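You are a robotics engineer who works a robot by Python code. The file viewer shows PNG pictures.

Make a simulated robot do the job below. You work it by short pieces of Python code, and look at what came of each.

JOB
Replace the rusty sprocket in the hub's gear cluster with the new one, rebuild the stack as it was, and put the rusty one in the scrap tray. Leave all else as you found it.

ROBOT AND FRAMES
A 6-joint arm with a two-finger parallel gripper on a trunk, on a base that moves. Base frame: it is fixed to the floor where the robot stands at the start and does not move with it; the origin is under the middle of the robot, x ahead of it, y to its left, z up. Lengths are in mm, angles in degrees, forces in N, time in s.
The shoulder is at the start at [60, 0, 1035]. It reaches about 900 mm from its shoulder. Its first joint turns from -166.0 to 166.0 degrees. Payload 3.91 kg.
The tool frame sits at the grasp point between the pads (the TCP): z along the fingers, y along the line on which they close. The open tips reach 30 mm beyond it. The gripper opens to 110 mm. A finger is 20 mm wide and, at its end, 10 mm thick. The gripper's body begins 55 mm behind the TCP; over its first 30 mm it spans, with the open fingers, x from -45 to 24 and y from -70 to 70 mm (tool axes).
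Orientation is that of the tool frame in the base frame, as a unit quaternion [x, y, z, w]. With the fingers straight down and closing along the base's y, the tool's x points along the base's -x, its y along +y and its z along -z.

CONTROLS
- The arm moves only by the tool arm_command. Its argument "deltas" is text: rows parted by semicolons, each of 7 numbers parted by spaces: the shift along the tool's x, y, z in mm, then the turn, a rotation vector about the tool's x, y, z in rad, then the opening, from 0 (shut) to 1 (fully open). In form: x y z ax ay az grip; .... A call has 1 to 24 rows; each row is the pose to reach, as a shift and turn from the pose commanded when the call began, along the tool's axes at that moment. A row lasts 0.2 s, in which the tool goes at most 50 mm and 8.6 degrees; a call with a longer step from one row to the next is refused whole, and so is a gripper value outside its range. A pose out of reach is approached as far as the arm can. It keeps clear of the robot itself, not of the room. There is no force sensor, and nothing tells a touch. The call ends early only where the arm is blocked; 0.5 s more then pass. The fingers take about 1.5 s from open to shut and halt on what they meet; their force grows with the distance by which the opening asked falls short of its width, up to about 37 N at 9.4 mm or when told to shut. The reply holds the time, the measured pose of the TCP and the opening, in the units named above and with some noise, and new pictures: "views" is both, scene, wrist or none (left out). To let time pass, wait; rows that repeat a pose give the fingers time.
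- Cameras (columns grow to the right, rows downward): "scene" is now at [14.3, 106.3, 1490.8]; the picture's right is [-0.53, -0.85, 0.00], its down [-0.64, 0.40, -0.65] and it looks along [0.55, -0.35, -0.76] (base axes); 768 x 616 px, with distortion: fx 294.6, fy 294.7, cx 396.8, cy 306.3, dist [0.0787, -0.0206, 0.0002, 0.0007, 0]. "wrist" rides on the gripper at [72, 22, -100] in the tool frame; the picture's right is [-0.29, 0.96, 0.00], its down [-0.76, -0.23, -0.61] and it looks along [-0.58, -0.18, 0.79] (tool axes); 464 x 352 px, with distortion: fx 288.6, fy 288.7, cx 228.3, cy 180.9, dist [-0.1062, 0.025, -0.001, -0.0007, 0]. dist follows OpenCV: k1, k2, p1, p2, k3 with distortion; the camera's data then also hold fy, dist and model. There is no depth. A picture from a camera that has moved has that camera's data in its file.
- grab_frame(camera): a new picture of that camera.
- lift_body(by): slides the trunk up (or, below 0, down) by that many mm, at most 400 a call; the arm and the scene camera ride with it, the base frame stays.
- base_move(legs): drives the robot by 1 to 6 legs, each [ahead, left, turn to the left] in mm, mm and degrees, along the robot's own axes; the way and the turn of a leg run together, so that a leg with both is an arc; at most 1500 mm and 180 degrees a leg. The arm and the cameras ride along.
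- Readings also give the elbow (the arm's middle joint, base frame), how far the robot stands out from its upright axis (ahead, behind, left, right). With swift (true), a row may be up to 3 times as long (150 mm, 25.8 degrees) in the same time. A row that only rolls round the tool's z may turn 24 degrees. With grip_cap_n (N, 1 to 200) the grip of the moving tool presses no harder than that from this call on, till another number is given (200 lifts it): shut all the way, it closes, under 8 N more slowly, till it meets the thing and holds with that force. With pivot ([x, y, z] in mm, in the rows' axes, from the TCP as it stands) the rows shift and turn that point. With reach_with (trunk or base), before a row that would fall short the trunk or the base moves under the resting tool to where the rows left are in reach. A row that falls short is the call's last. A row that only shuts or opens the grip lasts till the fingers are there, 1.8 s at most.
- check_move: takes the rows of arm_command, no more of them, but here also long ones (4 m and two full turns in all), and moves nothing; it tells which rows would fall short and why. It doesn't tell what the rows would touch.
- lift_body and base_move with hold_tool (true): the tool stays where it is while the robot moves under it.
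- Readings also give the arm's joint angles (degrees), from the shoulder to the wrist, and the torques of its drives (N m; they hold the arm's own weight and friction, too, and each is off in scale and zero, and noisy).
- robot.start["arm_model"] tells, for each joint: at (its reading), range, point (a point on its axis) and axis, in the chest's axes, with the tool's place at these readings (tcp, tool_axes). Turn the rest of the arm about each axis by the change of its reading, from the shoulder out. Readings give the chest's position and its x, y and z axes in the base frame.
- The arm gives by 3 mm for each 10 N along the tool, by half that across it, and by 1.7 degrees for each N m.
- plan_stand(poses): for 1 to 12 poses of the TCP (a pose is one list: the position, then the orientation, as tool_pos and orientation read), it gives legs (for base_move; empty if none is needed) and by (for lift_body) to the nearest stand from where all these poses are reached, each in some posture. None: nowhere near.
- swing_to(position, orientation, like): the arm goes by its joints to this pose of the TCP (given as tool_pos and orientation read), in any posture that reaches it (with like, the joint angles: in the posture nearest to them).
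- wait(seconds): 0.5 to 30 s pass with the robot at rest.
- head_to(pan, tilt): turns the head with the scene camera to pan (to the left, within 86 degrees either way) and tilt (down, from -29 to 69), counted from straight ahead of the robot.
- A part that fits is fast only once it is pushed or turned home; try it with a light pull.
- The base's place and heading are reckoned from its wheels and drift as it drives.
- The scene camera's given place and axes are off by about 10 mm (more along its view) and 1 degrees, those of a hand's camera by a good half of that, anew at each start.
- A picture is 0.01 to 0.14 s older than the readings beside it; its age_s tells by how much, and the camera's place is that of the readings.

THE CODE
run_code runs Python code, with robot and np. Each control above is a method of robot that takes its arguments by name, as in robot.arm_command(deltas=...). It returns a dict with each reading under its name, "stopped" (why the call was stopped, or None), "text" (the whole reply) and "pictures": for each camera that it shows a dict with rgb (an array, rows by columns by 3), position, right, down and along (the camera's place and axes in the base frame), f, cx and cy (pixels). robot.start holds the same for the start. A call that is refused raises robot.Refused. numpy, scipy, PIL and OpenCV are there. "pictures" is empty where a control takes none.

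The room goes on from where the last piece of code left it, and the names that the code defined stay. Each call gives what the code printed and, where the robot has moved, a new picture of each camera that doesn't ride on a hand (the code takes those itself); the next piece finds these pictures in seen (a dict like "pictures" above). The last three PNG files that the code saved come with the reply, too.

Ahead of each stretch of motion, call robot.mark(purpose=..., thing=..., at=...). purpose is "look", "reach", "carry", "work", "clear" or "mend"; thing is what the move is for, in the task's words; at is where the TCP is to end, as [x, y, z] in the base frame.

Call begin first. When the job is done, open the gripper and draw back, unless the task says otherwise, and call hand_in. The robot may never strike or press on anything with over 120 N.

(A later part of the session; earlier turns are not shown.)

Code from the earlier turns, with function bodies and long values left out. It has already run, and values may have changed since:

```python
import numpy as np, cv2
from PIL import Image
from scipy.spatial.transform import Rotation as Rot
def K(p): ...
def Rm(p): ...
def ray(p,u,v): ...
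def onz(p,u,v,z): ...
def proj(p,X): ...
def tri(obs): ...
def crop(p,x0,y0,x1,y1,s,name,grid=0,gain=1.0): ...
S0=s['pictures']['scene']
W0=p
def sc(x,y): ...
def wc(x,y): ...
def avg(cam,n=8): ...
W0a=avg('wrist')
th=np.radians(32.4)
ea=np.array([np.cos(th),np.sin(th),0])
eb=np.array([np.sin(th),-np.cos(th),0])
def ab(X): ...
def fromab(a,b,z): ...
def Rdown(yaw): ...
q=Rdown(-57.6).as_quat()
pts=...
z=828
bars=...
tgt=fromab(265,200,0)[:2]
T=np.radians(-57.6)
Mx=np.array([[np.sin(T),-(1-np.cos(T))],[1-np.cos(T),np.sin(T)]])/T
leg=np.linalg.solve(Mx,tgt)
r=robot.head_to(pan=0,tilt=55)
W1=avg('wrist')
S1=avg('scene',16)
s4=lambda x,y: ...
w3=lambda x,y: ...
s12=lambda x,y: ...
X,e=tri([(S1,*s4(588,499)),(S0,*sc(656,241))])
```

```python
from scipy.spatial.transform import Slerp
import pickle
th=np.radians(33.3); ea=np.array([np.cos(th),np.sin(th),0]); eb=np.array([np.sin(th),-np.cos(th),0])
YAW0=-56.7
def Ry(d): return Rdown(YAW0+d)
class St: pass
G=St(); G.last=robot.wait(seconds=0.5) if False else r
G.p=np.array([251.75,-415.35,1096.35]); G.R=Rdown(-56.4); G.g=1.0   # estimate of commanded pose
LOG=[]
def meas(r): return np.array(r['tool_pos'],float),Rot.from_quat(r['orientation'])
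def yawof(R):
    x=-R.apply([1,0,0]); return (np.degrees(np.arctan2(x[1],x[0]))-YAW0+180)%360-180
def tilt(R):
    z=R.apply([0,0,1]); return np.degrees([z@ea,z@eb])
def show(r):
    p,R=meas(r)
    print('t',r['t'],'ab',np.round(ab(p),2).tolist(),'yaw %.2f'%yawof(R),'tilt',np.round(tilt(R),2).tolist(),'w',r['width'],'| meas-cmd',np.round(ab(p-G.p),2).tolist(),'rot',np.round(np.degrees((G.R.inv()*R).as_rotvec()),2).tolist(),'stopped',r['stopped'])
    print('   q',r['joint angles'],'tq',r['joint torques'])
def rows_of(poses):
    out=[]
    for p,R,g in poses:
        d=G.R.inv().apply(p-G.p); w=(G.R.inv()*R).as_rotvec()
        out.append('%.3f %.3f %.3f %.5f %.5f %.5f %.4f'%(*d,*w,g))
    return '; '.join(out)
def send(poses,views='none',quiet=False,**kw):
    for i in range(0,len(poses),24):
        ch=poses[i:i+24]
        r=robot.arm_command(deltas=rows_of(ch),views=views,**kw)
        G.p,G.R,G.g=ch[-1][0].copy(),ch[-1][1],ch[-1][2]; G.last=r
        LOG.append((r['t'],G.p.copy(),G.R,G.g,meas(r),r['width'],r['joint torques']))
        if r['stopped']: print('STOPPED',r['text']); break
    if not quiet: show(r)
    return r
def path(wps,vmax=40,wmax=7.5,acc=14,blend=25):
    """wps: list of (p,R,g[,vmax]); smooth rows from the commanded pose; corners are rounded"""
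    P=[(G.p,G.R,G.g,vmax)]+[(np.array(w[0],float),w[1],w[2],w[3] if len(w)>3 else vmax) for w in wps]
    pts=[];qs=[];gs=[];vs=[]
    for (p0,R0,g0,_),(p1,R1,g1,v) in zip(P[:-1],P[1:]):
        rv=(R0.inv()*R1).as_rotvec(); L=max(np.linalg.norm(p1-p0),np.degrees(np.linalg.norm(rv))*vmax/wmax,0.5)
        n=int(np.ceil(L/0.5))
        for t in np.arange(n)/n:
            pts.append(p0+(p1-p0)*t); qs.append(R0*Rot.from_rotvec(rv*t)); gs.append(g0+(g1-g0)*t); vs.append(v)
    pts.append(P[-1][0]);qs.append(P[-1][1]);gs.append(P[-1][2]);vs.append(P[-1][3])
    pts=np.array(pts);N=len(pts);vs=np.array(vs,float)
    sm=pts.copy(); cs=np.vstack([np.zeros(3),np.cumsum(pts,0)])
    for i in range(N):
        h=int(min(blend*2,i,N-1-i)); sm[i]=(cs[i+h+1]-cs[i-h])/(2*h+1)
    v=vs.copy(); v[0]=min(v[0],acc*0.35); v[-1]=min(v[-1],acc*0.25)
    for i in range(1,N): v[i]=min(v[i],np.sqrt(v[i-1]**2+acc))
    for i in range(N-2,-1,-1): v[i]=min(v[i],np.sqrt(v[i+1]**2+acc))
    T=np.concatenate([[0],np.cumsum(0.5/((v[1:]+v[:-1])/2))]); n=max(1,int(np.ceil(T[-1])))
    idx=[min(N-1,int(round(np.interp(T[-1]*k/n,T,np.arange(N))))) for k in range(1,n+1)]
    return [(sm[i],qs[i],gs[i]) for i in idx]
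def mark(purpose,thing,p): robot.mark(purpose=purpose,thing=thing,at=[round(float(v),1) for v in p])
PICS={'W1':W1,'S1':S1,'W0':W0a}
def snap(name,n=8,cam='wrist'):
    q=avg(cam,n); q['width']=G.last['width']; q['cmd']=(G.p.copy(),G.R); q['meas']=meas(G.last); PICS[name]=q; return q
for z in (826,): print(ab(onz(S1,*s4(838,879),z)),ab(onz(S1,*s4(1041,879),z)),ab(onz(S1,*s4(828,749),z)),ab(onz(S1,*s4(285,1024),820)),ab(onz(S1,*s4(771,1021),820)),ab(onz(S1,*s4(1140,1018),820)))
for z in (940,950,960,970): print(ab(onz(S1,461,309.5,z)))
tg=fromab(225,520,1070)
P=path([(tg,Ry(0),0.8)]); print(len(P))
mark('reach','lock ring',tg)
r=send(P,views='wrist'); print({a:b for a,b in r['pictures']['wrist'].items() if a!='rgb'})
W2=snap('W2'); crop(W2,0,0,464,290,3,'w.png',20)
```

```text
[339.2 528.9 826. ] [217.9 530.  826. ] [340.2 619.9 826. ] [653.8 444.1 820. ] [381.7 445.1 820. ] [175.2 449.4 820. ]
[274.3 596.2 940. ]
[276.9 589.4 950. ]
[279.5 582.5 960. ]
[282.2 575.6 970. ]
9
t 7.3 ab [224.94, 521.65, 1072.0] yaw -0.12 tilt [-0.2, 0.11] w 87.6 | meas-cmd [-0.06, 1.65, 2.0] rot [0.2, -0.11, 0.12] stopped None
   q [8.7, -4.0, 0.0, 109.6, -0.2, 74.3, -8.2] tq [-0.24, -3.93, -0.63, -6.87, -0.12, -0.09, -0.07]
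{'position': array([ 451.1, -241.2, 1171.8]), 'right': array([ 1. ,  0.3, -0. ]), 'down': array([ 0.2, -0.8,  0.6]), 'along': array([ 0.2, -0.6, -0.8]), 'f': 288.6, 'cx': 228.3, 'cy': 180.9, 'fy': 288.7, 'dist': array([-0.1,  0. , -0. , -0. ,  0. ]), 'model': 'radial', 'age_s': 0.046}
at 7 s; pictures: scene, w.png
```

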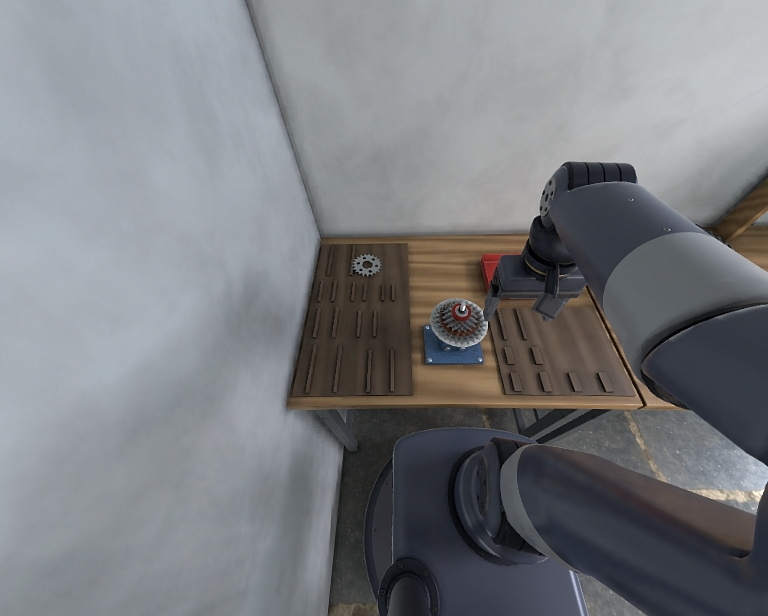

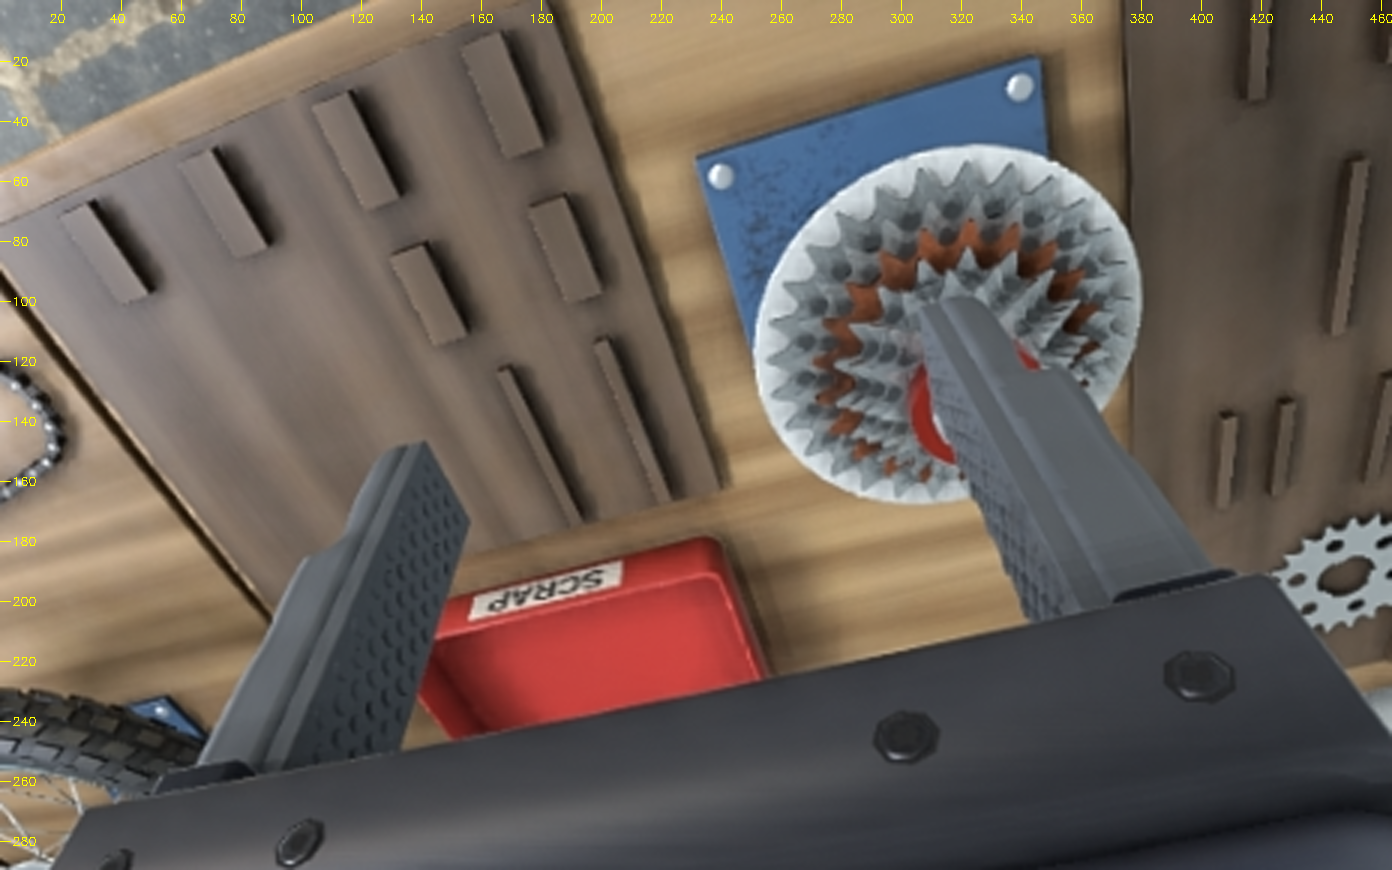

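```python
tg=fromab(279,556,1040)
P=path([(tg,Ry(0),0.7)]); print(len(P))
mark('reach','lock ring',tg)
r=send(P)
W3=snap('W3',12); crop(W3,120,20,340,240,6,'w.png',20)
```

```text
4
t 8.8 ab [278.74, 558.31, 1040.7] yaw -0.12 tilt [-0.05, -0.1] w 77.0 | meas-cmd [-0.26, 2.31, 0.7] rot [0.05, 0.1, 0.12] stopped None
   q [-2.6, 3.8, 0.0, 108.2, -0.1, 68.0, 3.1] tq [-0.24, -6.67, -0.55, -6.08, -0.07, -0.17, -0.03]
at 9 s; pictures: scene, w.png
```

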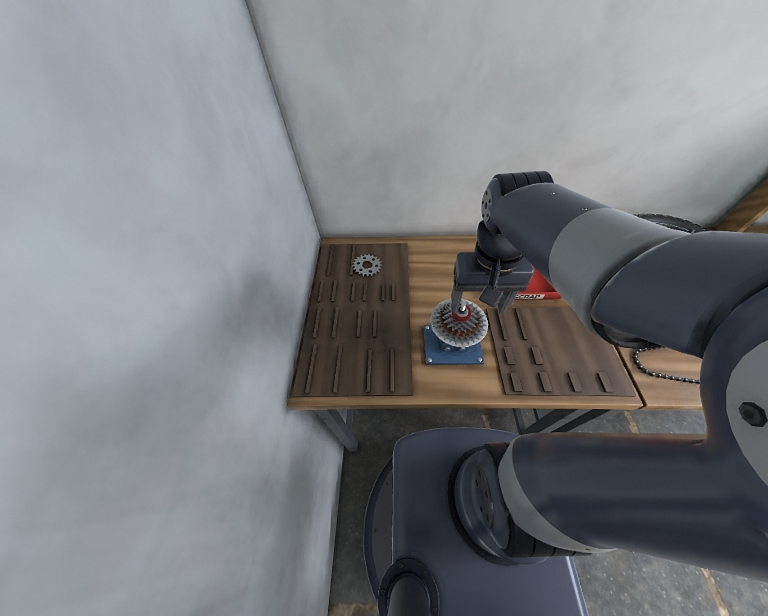

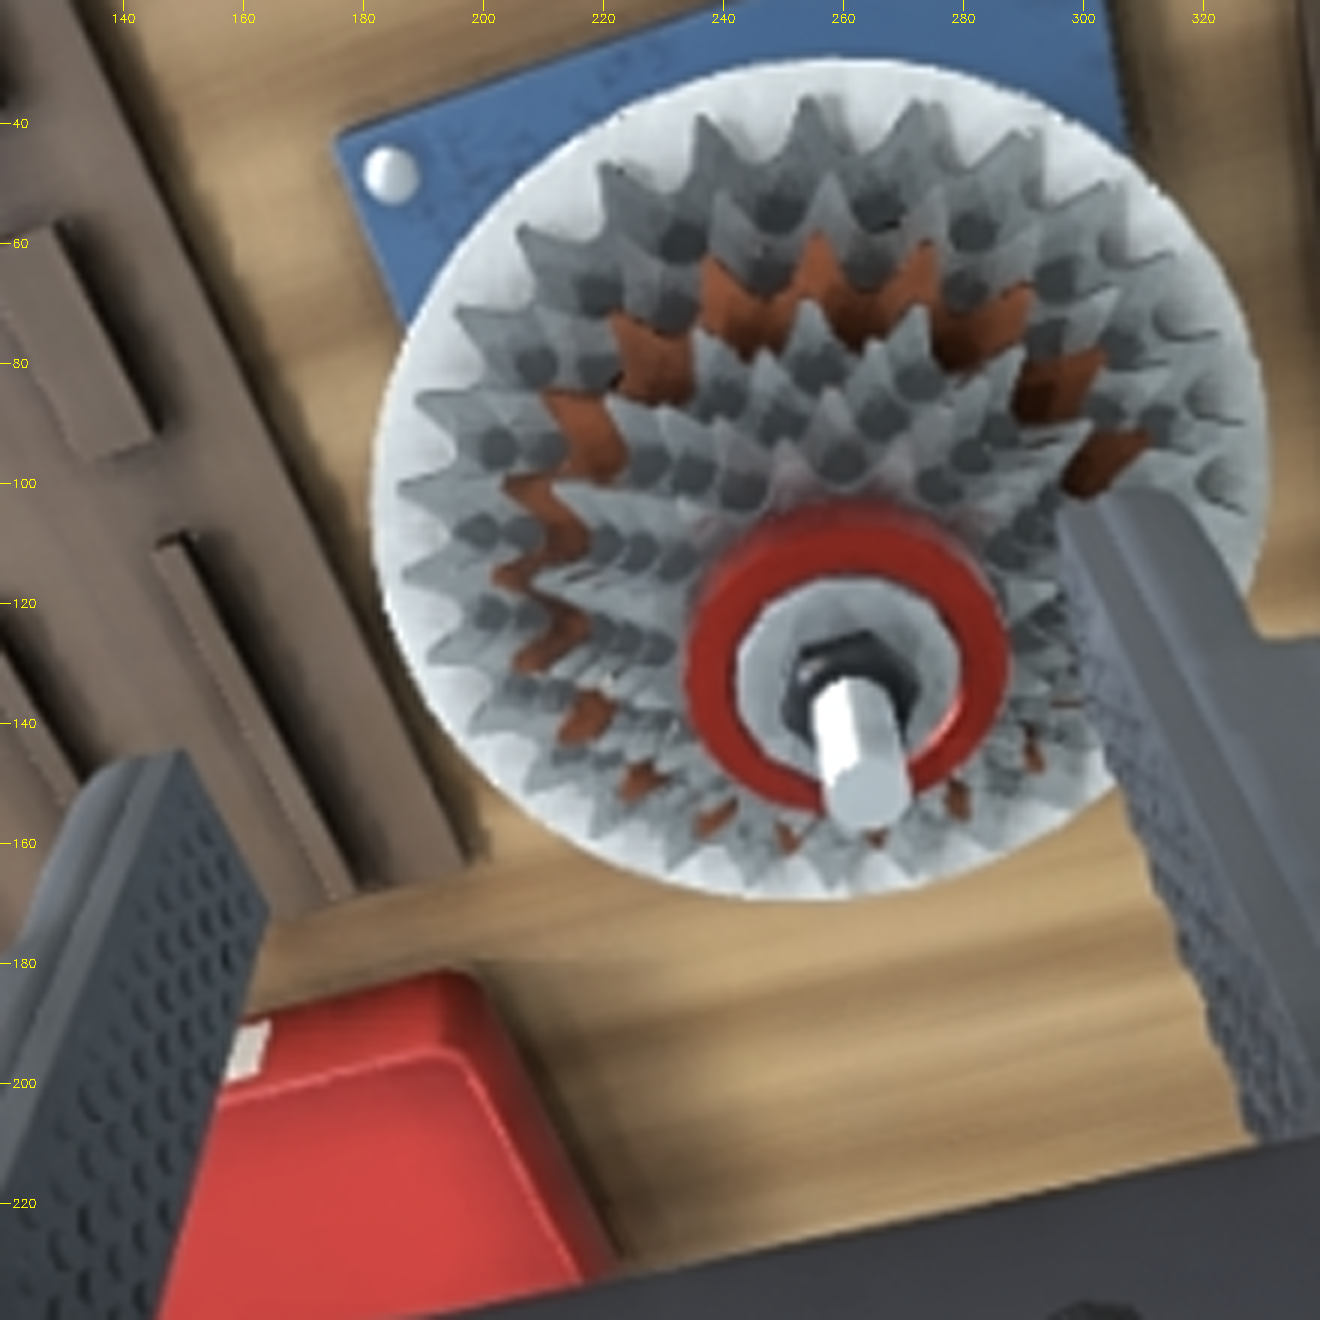

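```python
np.set_printoptions(precision=3,suppress=True)
for n in ('W2','W3'):
    q=PICS[n]; p,R=q['meas']
    print(R.inv().apply(q['position']-p), R.inv().apply(Rm(q)))
print(Rot.from_quat([-0.001,1,0,0]).inv().apply(W0a['position']-np.array([280.5,-281.5,1097.4])))
ps=[robot.grab_frame(camera='wrist') for i in range(6)]
print(ps[0].keys())
for x in ps:
    q=x['pictures']['wrist']; print(q['position'],q['right']*1000,q['along']*1000,q['age_s'])
print(np.std([x['pictures']['wrist']['rgb'].astype(float) for x in ps],0).mean())
crop(W3,0,0,464,352,3,'w.png',20)
```

```text
[  72.236   19.17  -100.006] [[-0.29   0.957 -0.   ]
 [-0.761 -0.231 -0.606]
 [-0.581 -0.175  0.795]]
[ 71.475  20.601 -99.894] [[-0.292  0.956  0.001]
 [-0.759 -0.231 -0.609]
 [-0.582 -0.179  0.793]]
[ 73.157  21.346 -99.9  ]
dict_keys(['stopped', 'text', 'taken', 'pictures'])
[ 517.8 -242.6 1140.7] [960.2 279.3  -2.8] [ 167.5 -584.1 -794.2] 0.028
[ 517.8 -242.6 1140.7] [960.2 279.3  -2.8] [ 167.5 -584.1 -794.2] 0.028
[ 517.8 -242.6 1140.7] [960.2 279.3  -2.8] [ 167.5 -584.1 -794.2] 0.028
[ 517.8 -242.6 1140.7] [960.2 279.3  -2.8] [ 167.5 -584.1 -794.2] 0.028
[ 517.8 -242.6 1140.7] [960.2 279.3  -2.8] [ 167.5 -584.1 -794.2] 0.028
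[ 517.8 -242.6 1140.7] [960.2 279.3  -2.8] [ 167.5 -584.1 -794.2] 0.028
3.009722390290401
at 9 s; pictures: w.png
```

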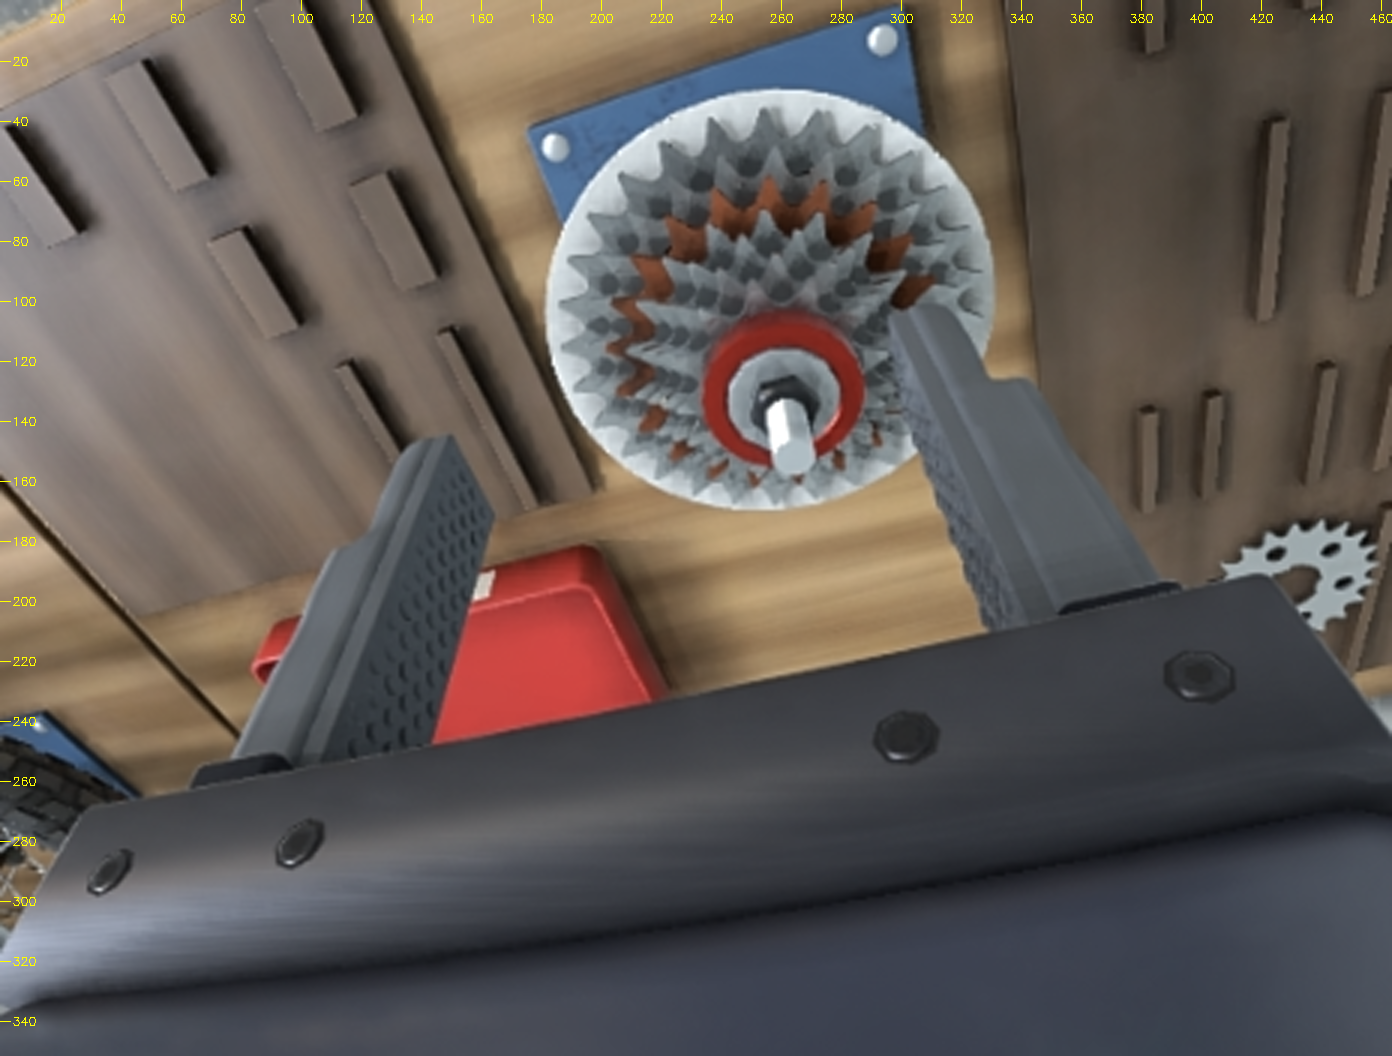

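```python
print(W2['position'],W3['position'])
for i in range(4):
    r=robot.wait(seconds=0.5); p,R=meas(r)
    q=robot.grab_frame(camera='wrist')['pictures']['wrist']
    print(r['t'],p,r['orientation'],r['robot x, y, heading'],r['chest position'],'cam',q['position'],q['right']*1000,R.inv().apply(q['position']-p))
print(robot.check_move(deltas='0 0 1 0 0 0 0.7'))
```

```text
[ 451.1 -241.2 1171.8] [ 517.8 -242.6 1140.7]
9.3 [ 539.2 -313.6 1040.7] [0.476, 0.88, 0.0, -0.001] [331.5, -27.9, -56.3] [332.5, -26.6, 1035.0] cam [ 517.5 -242.5 1140.7] [960.3 279.1  -2.5] [ 71.559  20.656 -99.894]
9.8 [ 539.2 -313.6 1040.7] [0.476, 0.88, 0.0, -0.001] [331.5, -27.9, -56.3] [332.5, -26.6, 1035.0] cam [ 517.5 -242.5 1140.7] [960.3 279.2  -2.6] [ 71.559  20.656 -99.894]
10.3 [ 539.2 -313.6 1040.7] [0.476, 0.88, 0.0, -0.001] [331.5, -27.9, -56.3] [332.5, -26.6, 1035.0] cam [ 517.5 -242.5 1140.7] [960.3 279.2  -2.6] [ 71.559  20.656 -99.894]
10.8 [ 539.2 -313.6 1040.7] [0.476, 0.88, 0.0, -0.001] [331.5, -27.9, -56.3] [332.5, -26.6, 1035.0] cam [ 517.5 -242.5 1140.7] [960.3 279.1  -2.6] [ 71.559  20.656 -99.894]
{'stopped': None, 'text': 'every row is in reach', 'every row is in reach': '', 'pictures': {}}
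at 11 s; pictures: scene
```

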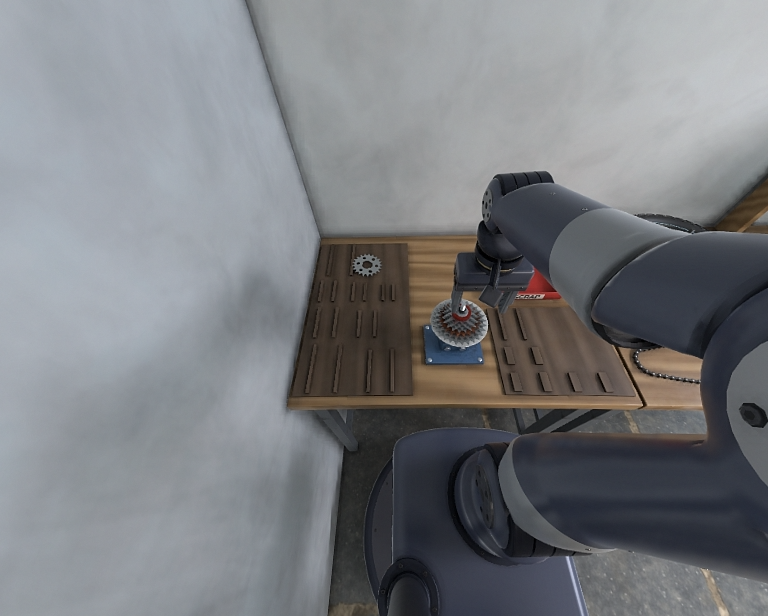

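```python
W3=snap('W3',24)
def tile(items,name,cols=3):
    ims=[]
    for p,x0,y0,x1,y1,s,g in items:
        crop(p,x0,y0,x1,y1,s,'_t.jpg',10,g); ims.append(np.array(Image.open('_t.jpg')))
    h=max(i.shape[0] for i in ims); w=max(i.shape[1] for i in ims); rows=(len(ims)+cols-1)//cols
    out=np.zeros((rows*h,cols*w,3),np.uint8)
    for k,i in enumerate(ims): out[k//cols*h:k//cols*h+i.shape[0],k%cols*w:k%cols*w+i.shape[1]]=i
    Image.fromarray(out).save(name)
Tc_p=np.array([72.,21.,-100.]); Tc_R=np.array([[-0.291,0.9567,0],[-0.760,-0.231,-0.6075],[-0.5815,-0.177,0.794]])
U,_,Vt=np.linalg.svd(Tc_R); Tc_R=U@Vt
def camtool(): return dict(position=Tc_p,right=Tc_R[0],down=Tc_R[1],along=Tc_R[2],f=288.6,fy=288.7,cx=228.3,cy=180.9,dist=W3['dist'])
for w in (110.1,87.6,77.0):
    print(w,proj(camtool(),[[10,-w/2,30],[-10,-w/2,30],[10,w/2,30],[-10,w/2,30]]).round(1).tolist())
tile([(W1,100,140,150,190,10,1.5),(W2,118,135,168,185,10,1.5),(W3,125,132,175,182,10,1.5),(W1,315,85,365,135,10,1.5),(W2,295,90,345,140,10,1.5),(W3,285,92,335,142,10,1.5)],'t.png')
```

```text
110.1 [[126.3, 154.2], [143.2, 182.4], [335.3, 96.7], [338.6, 132.8]]
87.6 [[145.0, 148.8], [160.9, 177.8], [311.9, 102.8], [316.9, 138.2]]
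77.0 [[154.0, 146.2], [169.4, 175.6], [301.0, 105.7], [306.8, 140.8]]
at 11 s; pictures: t.png
```

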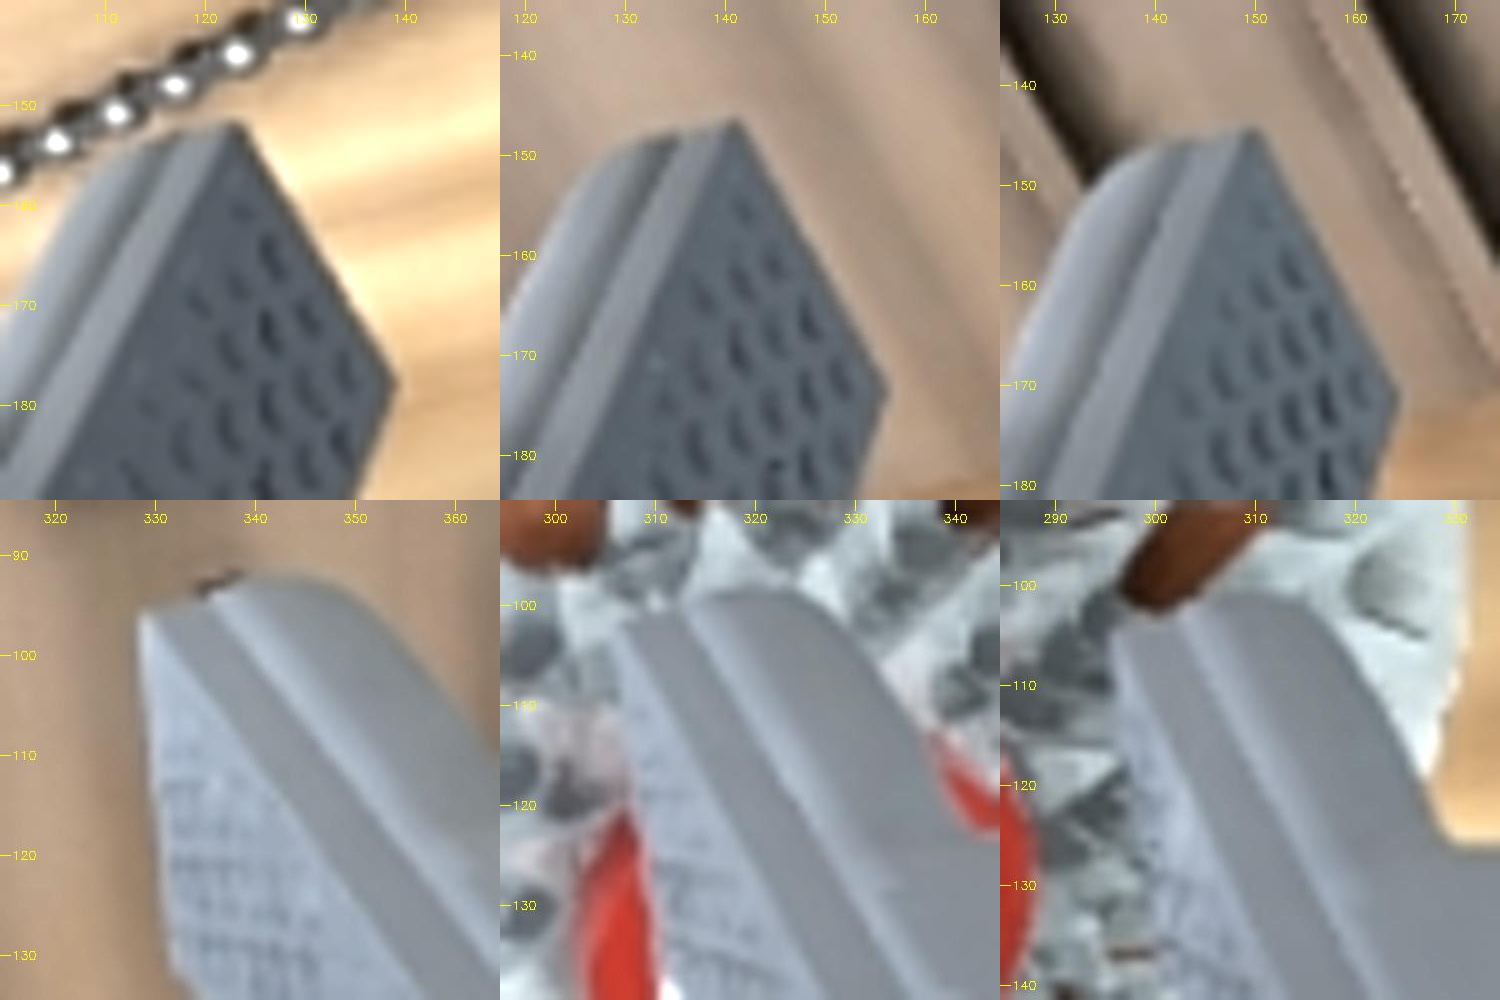

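```python
from scipy.optimize import least_squares
from scipy.ndimage import map_coordinates, spline_filter
KW=K(W3); DW=np.array(W3['dist'],float)
def pc(C):  # camera coords -> pixels
    x=C[:,0]/C[:,2]; y=C[:,1]/C[:,2]; r2=x*x+y*y; k=1+DW[0]*r2+DW[1]*r2*r2
    return np.c_[KW[0,0]*(x*k+2*DW[2]*x*y+DW[3]*(r2+2*x*x))+KW[0,2],KW[1,1]*(y*k+DW[2]*(r2+2*y*y)+2*DW[3]*x*y)+KW[1,2]]
def he(x): return Tc_p+x[:3], Rot.from_rotvec(np.radians(x[3:6])).as_matrix()@Tc_R
def ptool(X,H): return pc((np.atleast_2d(X)-H[0])@H[1].T)
def spl(q):
    if 'spl' not in q: q['spl']=[spline_filter(q['rgb'][...,c].astype(float),3) for c in range(3)]
    return q['spl']
def samp(q,uv):
    return np.stack([map_coordinates(c,[uv[...,1],uv[...,0]],order=3,prefilter=False,mode='nearest') for c in spl(q)],-1)
def edges(q,uv,n,rng=2.0,wv=None,sign=0):
    t=np.arange(-rng-.5,rng+.501,0.1)
    pr=samp(q,uv[:,None,:]+n[:,None,:]*t[None,:,None])
    d=pr[:,10:]-pr[:,:-10]; tt=t[5:-5]
    if wv is None: g=np.linalg.norm(d,axis=-1)
    else:
        g=d@np.array(wv,float); g=np.abs(g) if sign==0 else g*sign
    k=g.argmax(1); ok=(k>0)&(k<len(tt)-1)
    return uv+n*tt[k][:,None],g.max(1)*ok
def normals(f,t):
    a=f(t-1e-3);b=f(t+1e-3);d=b-a;d/=np.linalg.norm(d,axis=1)[:,None];return np.c_[d[:,1],-d[:,0]]
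obsF=[(110.0,[(123.2,151.3),(139.4,177.9),(328.3,95.8),(331.4,131.0)]),(87.8,[(141.2,146.2),(156.5,173.7),(305.5,101.7)]),(77.0,[(150.0,143.9),(164.6,171.4),(295.2,104.7)])]
def res(x):
    H=he(x);o=[]
    for w,c in obsF:
        X=np.array([[x[6],-w/2,30],[-x[6],-w/2,30],[x[6],w/2,30],[-x[6],w/2,30]])[:len(c)]
        o+=list((ptool(X,H)-np.array(c)).ravel()/0.3)
    return np.r_[o,x[:3]/4,x[3:6]/0.6,(x[6]-10)/0.5]
f=least_squares(res,np.r_[np.zeros(6),10]); print(f.x,f.fun)
xF=f.x
def fingerlines(w,hw):
    L=[]
    for sgn in (-1,1):
        y=sgn*w/2
        L.append(lambda t,y=y:np.c_[hw*(2*t-1)*0.85,y+0*t,30+0*t])
        L.append(lambda t,y=y:np.c_[hw+0*t,y+0*t,27-45*t])
        L.append(lambda t,y=y:np.c_[-hw+0*t,y+0*t,27-28*t])
    return L
def draw(q,curves,x0,y0,x1,y1,s,name,gain=1.0,pts=None):
    crop(q,x0,y0,x1,y1,s,'_t.jpg',10 if s>5 else 20,gain); 
    c=np.ascontiguousarray(np.array(Image.open('_t.jpg')))
    cols=[(0,255,0),(0,255,255),(255,0,255),(255,255,0),(0,120,255),(255,120,0)]
    for k,uv in enumerate(curves):
        P=((uv-[x0,y0]+.5)*s-.5)*16
        cv2.polylines(c,[P.round().astype(np.int32)],False,cols[k%6],1,cv2.LINE_AA,4)
    if pts is not None:
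        for u in pts: cv2.circle(c,tuple((((u-[x0,y0]+.5)*s-.5)*16).round().astype(int)),32,(255,0,0),-1,cv2.LINE_AA,4)
    Image.fromarray(c).save(name)
FP=[(W1,110.0),(W2,87.8),(W3,77.0)]
tt=np.linspace(0,1,25)
for it in range(3):
    H=he(xF);E=[]
    for q,w in FP:
        for k,l in enumerate(fingerlines(w,xF[6])):
            fn=lambda t:ptool(l(t),H); n=normals(fn,tt); e,g=edges(q,fn(tt),n,1.5); E.append((w,k,e,n,g>10))
    def res2(x):
        H=he(x);o=[]
        for w,k,e,n,ok in E:
            o+=list((((ptool(fingerlines(w,x[6])[k](tt),H)-e)*n).sum(1))[ok]/0.5)
        return np.r_[o,x[:3]/4,x[3:6]/0.6,(x[6]-10)/0.5]
    f=least_squares(res2,xF,loss='soft_l1',f_scale=0.6); xF=f.x; print(xF,np.sqrt(np.diag(np.linalg.inv(f.jac.T@f.jac))))
H=he(xF)
for w,k,e,n,ok in E:
    d=(((ptool(fingerlines(w,xF[6])[k](tt),H)-e)*n).sum(1))[ok]; print(w,k,ok.sum(),np.round([np.median(d),d.std(),np.median(d[:6]),np.median(d[-6:])],2) if ok.sum() else '')
draw(W1,[ptool(l(tt),H) for l in fingerlines(110,xF[6])],60,80,420,270,4,'t.png',1.3)
```

```text
[ 0.415  2.783 -2.137  0.51  -0.136  0.396  9.65 ] [-0.419 -0.442 -0.623  0.853  0.219  1.036  0.909 -1.718 -0.141 -0.449
 -0.323  0.367  0.388  0.685  0.672 -1.228  1.255  0.83  -1.848  0.088
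  0.104  0.696 -0.534  0.85  -0.226  0.661 -0.701]
[ 1.159  2.022 -2.182  0.853 -0.467  0.017  9.776] [0.358 0.298 0.26  0.177 0.118 0.074 0.045]
[ 1.296  1.358 -2.281  0.8   -0.707  0.099  9.818] [0.371 0.25  0.262 0.18  0.106 0.07  0.046]
[ 1.373  1.302 -2.259  0.826 -0.736  0.101  9.828] [0.378 0.249 0.266 0.184 0.105 0.069 0.046]
110.0 0 25 [0.3  0.08 0.3  0.2 ]
110.0 1 25 [-0.53  0.07 -0.58 -0.49]
110.0 2 25 [-0.2   0.31 -0.26  0.02]
110.0 3 25 [ 0.01  0.18 -0.04  0.  ]
110.0 4 24 [-0.05  0.24 -0.3   0.25]
110.0 5 24 [ 0.13  0.4  -0.02  0.27]
87.8 0 25 [-0.01  0.08 -0.   -0.01]
87.8 1 25 [-0.11  0.11 -0.17 -0.08]
87.8 2 25 [ 0.1   0.19 -0.    0.32]
87.8 3 23 [-0.29  0.27 -0.44 -0.  ]
87.8 4 25 [-0.09  0.19 -0.39 -0.03]
87.8 5 15 [0.59 0.46 0.79 0.39]
77.0 0 25 [-0.41  0.08 -0.41 -0.46]
77.0 1 25 [0.4  0.12 0.38 0.57]
77.0 2 25 [0.5  0.51 0.5  0.72]
77.0 3 23 [0.3  0.66 0.06 0.5 ]
77.0 4 24 [-0.58  0.55 -0.34 -0.47]
77.0 5 24 [-0.06  0.49 -0.06  0.2 ]
at 11 s; pictures: t.png
```

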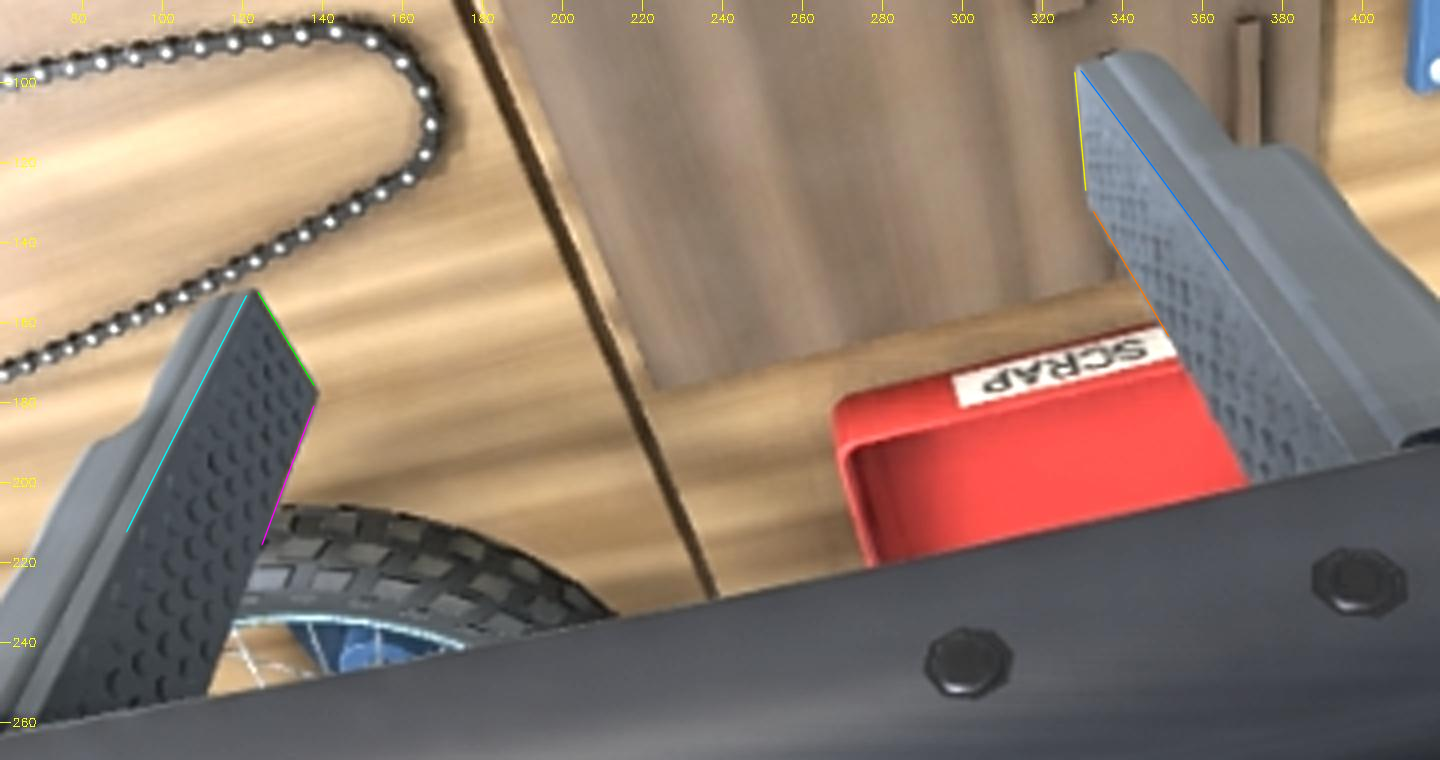

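```python
BA=np.array([ea,eb,[0,0,1.]])  # base -> (a,b,z) (left-handed labelling, only used for coordinates)
def toolpose_from_cam(q):
    Rt=Rm(q).T@Tc_R; U,_,Vt=np.linalg.svd(Rt); Rt=U@Vt
    return q['position']-Rt@Tc_p,Rot.from_matrix(Rt)
W1['meas']=(np.array([251.9,-415.4,1096.3]),Rot.from_quat([0.473,0.881,0.001,0.0])); W1['cmd']=(np.array([251.75,-415.35,1096.35]),Rdown(-56.4)); W1['width']=110.1
for n in ('W1','W2','W3'):
    q=PICS[n]; p,R=toolpose_from_cam(q); print(n,'cam',ab(p),yawof(R),tilt(R),'| meas',ab(q['meas'][0]),yawof(q['meas'][1]),tilt(q['meas'][1]),'| cmd',ab(q['cmd'][0]))
def pworld(Xab,pose,H):
    X=np.atleast_2d(Xab)@BA; return ptool(pose[1].inv().apply(X-pose[0]),H)
def cam_of(pose,H):
    Rc=H[1]@pose[1].as_matrix().T
    return dict(position=pose[0]+pose[1].apply(H[0]),right=Rc[0],down=Rc[1],along=Rc[2],f=288.6,fy=288.7,cx=228.3,cy=180.9,dist=DW)
def circ(a,b,z,r): return lambda t:np.c_[a+r*np.cos(t),b+r*np.sin(t),z+0*t]
H=he(xF)
for src in ('meas','cam'):
    cs={n:cam_of(PICS[n]['meas'] if src=='meas' else toolpose_from_cam(PICS[n]),H) for n in ('W1','W2','W3')}
    for o in ([('W1',1277,97),('W2',721,176),('W3',555,147)],[('W2',721,176),('W3',555,147)],[('W2',1019,87),('W3',882,40)],[('W1',1105,113),('W2',528,205),('W3',350,183)]):
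        X,e=tri([(cs[n],*w3(x,y)) for n,x,y in o]); print(src,ab(X),np.round(e,2))
crop(W3,215,85,305,175,14,'t.png',10)
```

```text
W1 cam [ -17.678  485.752 1097.82 ] 0.3486802353320684 [-0.009  0.013] | meas [ -17.524  485.493 1096.3  ] 0.23824410349897107 [ 0.101 -0.055] | cmd [ -17.622  485.369 1096.35 ]
W2 cam [ 223.302  521.306 1071.897] -0.0374454533574351 [-0.148  0.034] | meas [ 224.937  521.646 1072.   ] -0.1185254173303747 [-0.202  0.109] | cmd [ 225.  520. 1070.]
W3 cam [ 277.935  558.652 1040.689] -0.1766109624683736 [-0.135 -0.049] | meas [ 278.745  558.307 1040.7  ] -0.11876494970258022 [-0.054 -0.101] | cmd [ 279.  556. 1040.]
meas [235.816 545.731 809.624] [1.1  0.71 0.39]
meas [235.789 546.157 810.203] [0.15 0.15]
meas [356.553 543.77  812.699] [0.06 0.06]
meas [158.128 533.096 813.795] [1.3  1.22 1.06]
cam [234.801 545.42  811.142] [0.86 0.42 0.94]
cam [234.082 546.988 806.071] [0.34 0.34]
cam [356.689 544.948 806.772] [0.5 0.5]
cam [157.355 532.937 815.135] [1.01 1.41 1.5 ]
at 11 s; pictures: t.png
```

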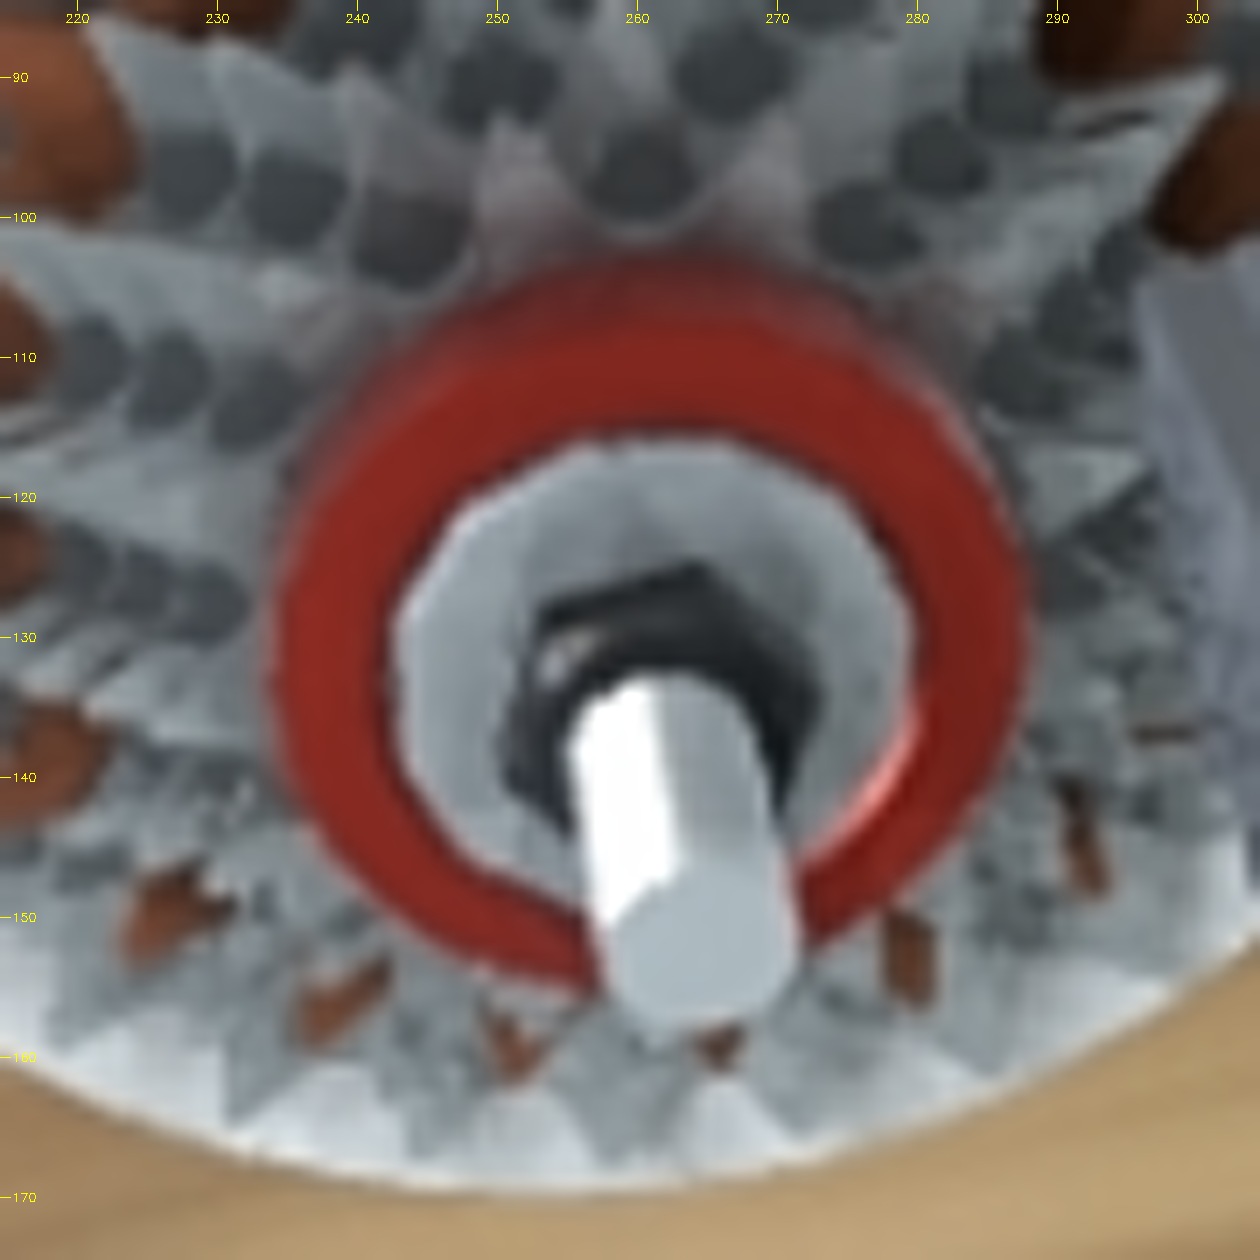

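```python
def bestpose(q):
    p1,R1=toolpose_from_cam(q); p2,R2=q['meas']
    return (p1+p2)/2, R1*Rot.from_rotvec((R1.inv()*R2).as_rotvec()*0.4)
c6=lambda x,y:(120+x/6-.5,20+y/6-.5); c14=lambda x,y:(215+x/14-.5,85+y/14-.5)
tips={ # index increases clockwise in the picture
 's6':[(-4,(400,489)),(-3,(415,398)),(-2,(458,313)),(-1,(518,230)),(0,(603,165)),(1,(700,115)),(2,(808,95)),(3,(920,100)),(4,(1020,130)),(5,(1105,183)),(6,(1170,255)),(7,(1218,335)),(-5,(402,578)),(-6,(430,660)),(-7,(470,725))],
 's5':[(0,(828,172)),(-1,(717,192)),(1,(935,190)),(2,(1035,227)),(3,(1117,290))],
 's4':[(0,(818,232)),(1,(930,240)),(2,(1030,287)),(3,(1103,350)),(4,(1150,437)),(-1,(708,258)),(-2,(613,315)),(-3,(545,392)),(-4,(503,485)),(-5,(493,578)),(-6,(513,665)),(-7,(558,742)),(-8,(620,797)),(-9,(697,836)),(-10,(790,855))],
 's3':[(0,(808,300)),(1,(920,306)),(2,(1022,348)),(3,(1088,425)),(-1,(697,332)),(-2,(607,398)),(-3,(552,485)),(-4,(532,588))],
 's2':[(0,(762,347)),(1,(878,340)),(-1,(663,405))],
 's1':[(0,(785,450)),(1,(900,450))]}
P3=bestpose(W3); c3=cam_of(P3,H)
for k in ('s6','s4','s3'):
    pts=np.array([ab(onz(c3,*c6(*u),920)) for i,u in tips[k]]); idx=np.array([i for i,u in tips[k]])
    f=least_squares(lambda x:np.r_[x[0]+x[2]*np.cos(x[3]+idx*2*np.pi/x[4])-pts[:,0],x[1]+x[2]*np.sin(x[3]+idx*2*np.pi/x[4])-pts[:,1]],[290,590,50,-1.5,22]); print(k,f.x,np.abs(f.fun).max(),'pitch',2*np.pi*f.x[2]/f.x[4])
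def fitcirc(pts):
    f=least_squares(lambda x:np.hypot(pts[:,0]-x[0],pts[:,1]-x[1])-x[2],[*pts[:,:2].mean(0),20]); return f.x,np.abs(f.fun).max()
print('disc',fitcirc(np.array([ab(onz(c3,*c6(*u),920)) for u in [(371,500),(850,59),(1267,450),(810,901),(500,197),(500,775),(1130,170),(1100,795)]])))
print('ring',fitcirc(np.array([ab(onz(c3,*c14(*u),920)) for u in [(272,660),(1030,620),(560,990),(880,895),(370,880),(930,410),(660,310)]])))
print('rin',fitcirc(np.array([ab(onz(c3,*c14(*u),920)) for u in [(390,660),(917,650),(660,435),(470,500),(470,860),(850,500)]])))
print('axle',fitcirc(np.array([ab(onz(c3,*c14(*u),920)) for u in [(605,950),(800,930),(690,1032),(690,868),(770,1005)]])))
P2=bestpose(W2); c2=cam_of(P2,H)
print('disc W2',fitcirc(np.array([ab(onz(c2,*w3(*u),920)) for u in [(754,350),(975,144),(1142,300),(920,503),(830,196),(800,460),(1090,190),(1110,400)]])))
print(ab(c3['position']),ab(c2['position']))
```

```text
s6 [296.205 589.246  58.359  -1.813  28.043] 0.7949949025229444 pitch 13.075727984652074
s4 [295.946 594.302  47.047  -1.363  21.071] 0.5191594378634363 pitch 14.029091402772766
s3 [295.454 596.986  41.793  -1.409  17.858] 0.44056531988906045 pitch 14.704544897418144
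disc (array([296.356, 588.335,  61.421]), np.float64(1.3250045565168946))
ring (array([295.161, 610.434,  23.582]), np.float64(0.774696849356836))
rin (array([294.975, 611.348,  16.752]), np.float64(0.36974565373802903))
axle (array([293.89 , 631.854,   6.423]), np.float64(0.011328026397895208))
disc W2 (array([294.81 , 587.677,  62.434]), np.float64(1.4100924424136423))
[ 301.021  485.291 1143.002] [ 246.814  448.017 1174.059]
at 11 s; pictures: none, as the robot has not moved
```

```python
tg=fromab(296.5,590,998)
P=path([(fromab(294,585,1018),Ry(-62),0.63),(tg,Ry(-90),0.6)],wmax=8.2,acc=25); print(len(P))
mark('reach','lock ring',tg)
r=send(P)
W4=snap('W4',24); crop(W4,110,20,370,260,5,'w.png',20)
p,R=toolpose_from_cam(W4); print(ab(p),yawof(R),tilt(R))
```

```text
13
t 13.9 ab [296.55, 591.3, 998.9] yaw -89.95 tilt [-0.08, -0.14] w 66.1 | meas-cmd [0.05, 1.3, 0.9] rot [0.14, -0.08, -0.05] stopped None
   q [-5.4, 12.9, 0.0, 106.9, -0.1, 60.3, 95.7] tq [-0.11, -8.99, -0.49, -6.23, -0.24, -0.15, 0.04]
[295.226 589.935 998.483] -89.87958793721172 [-0.099 -0.162]
at 14 s; pictures: scene, w.png
```

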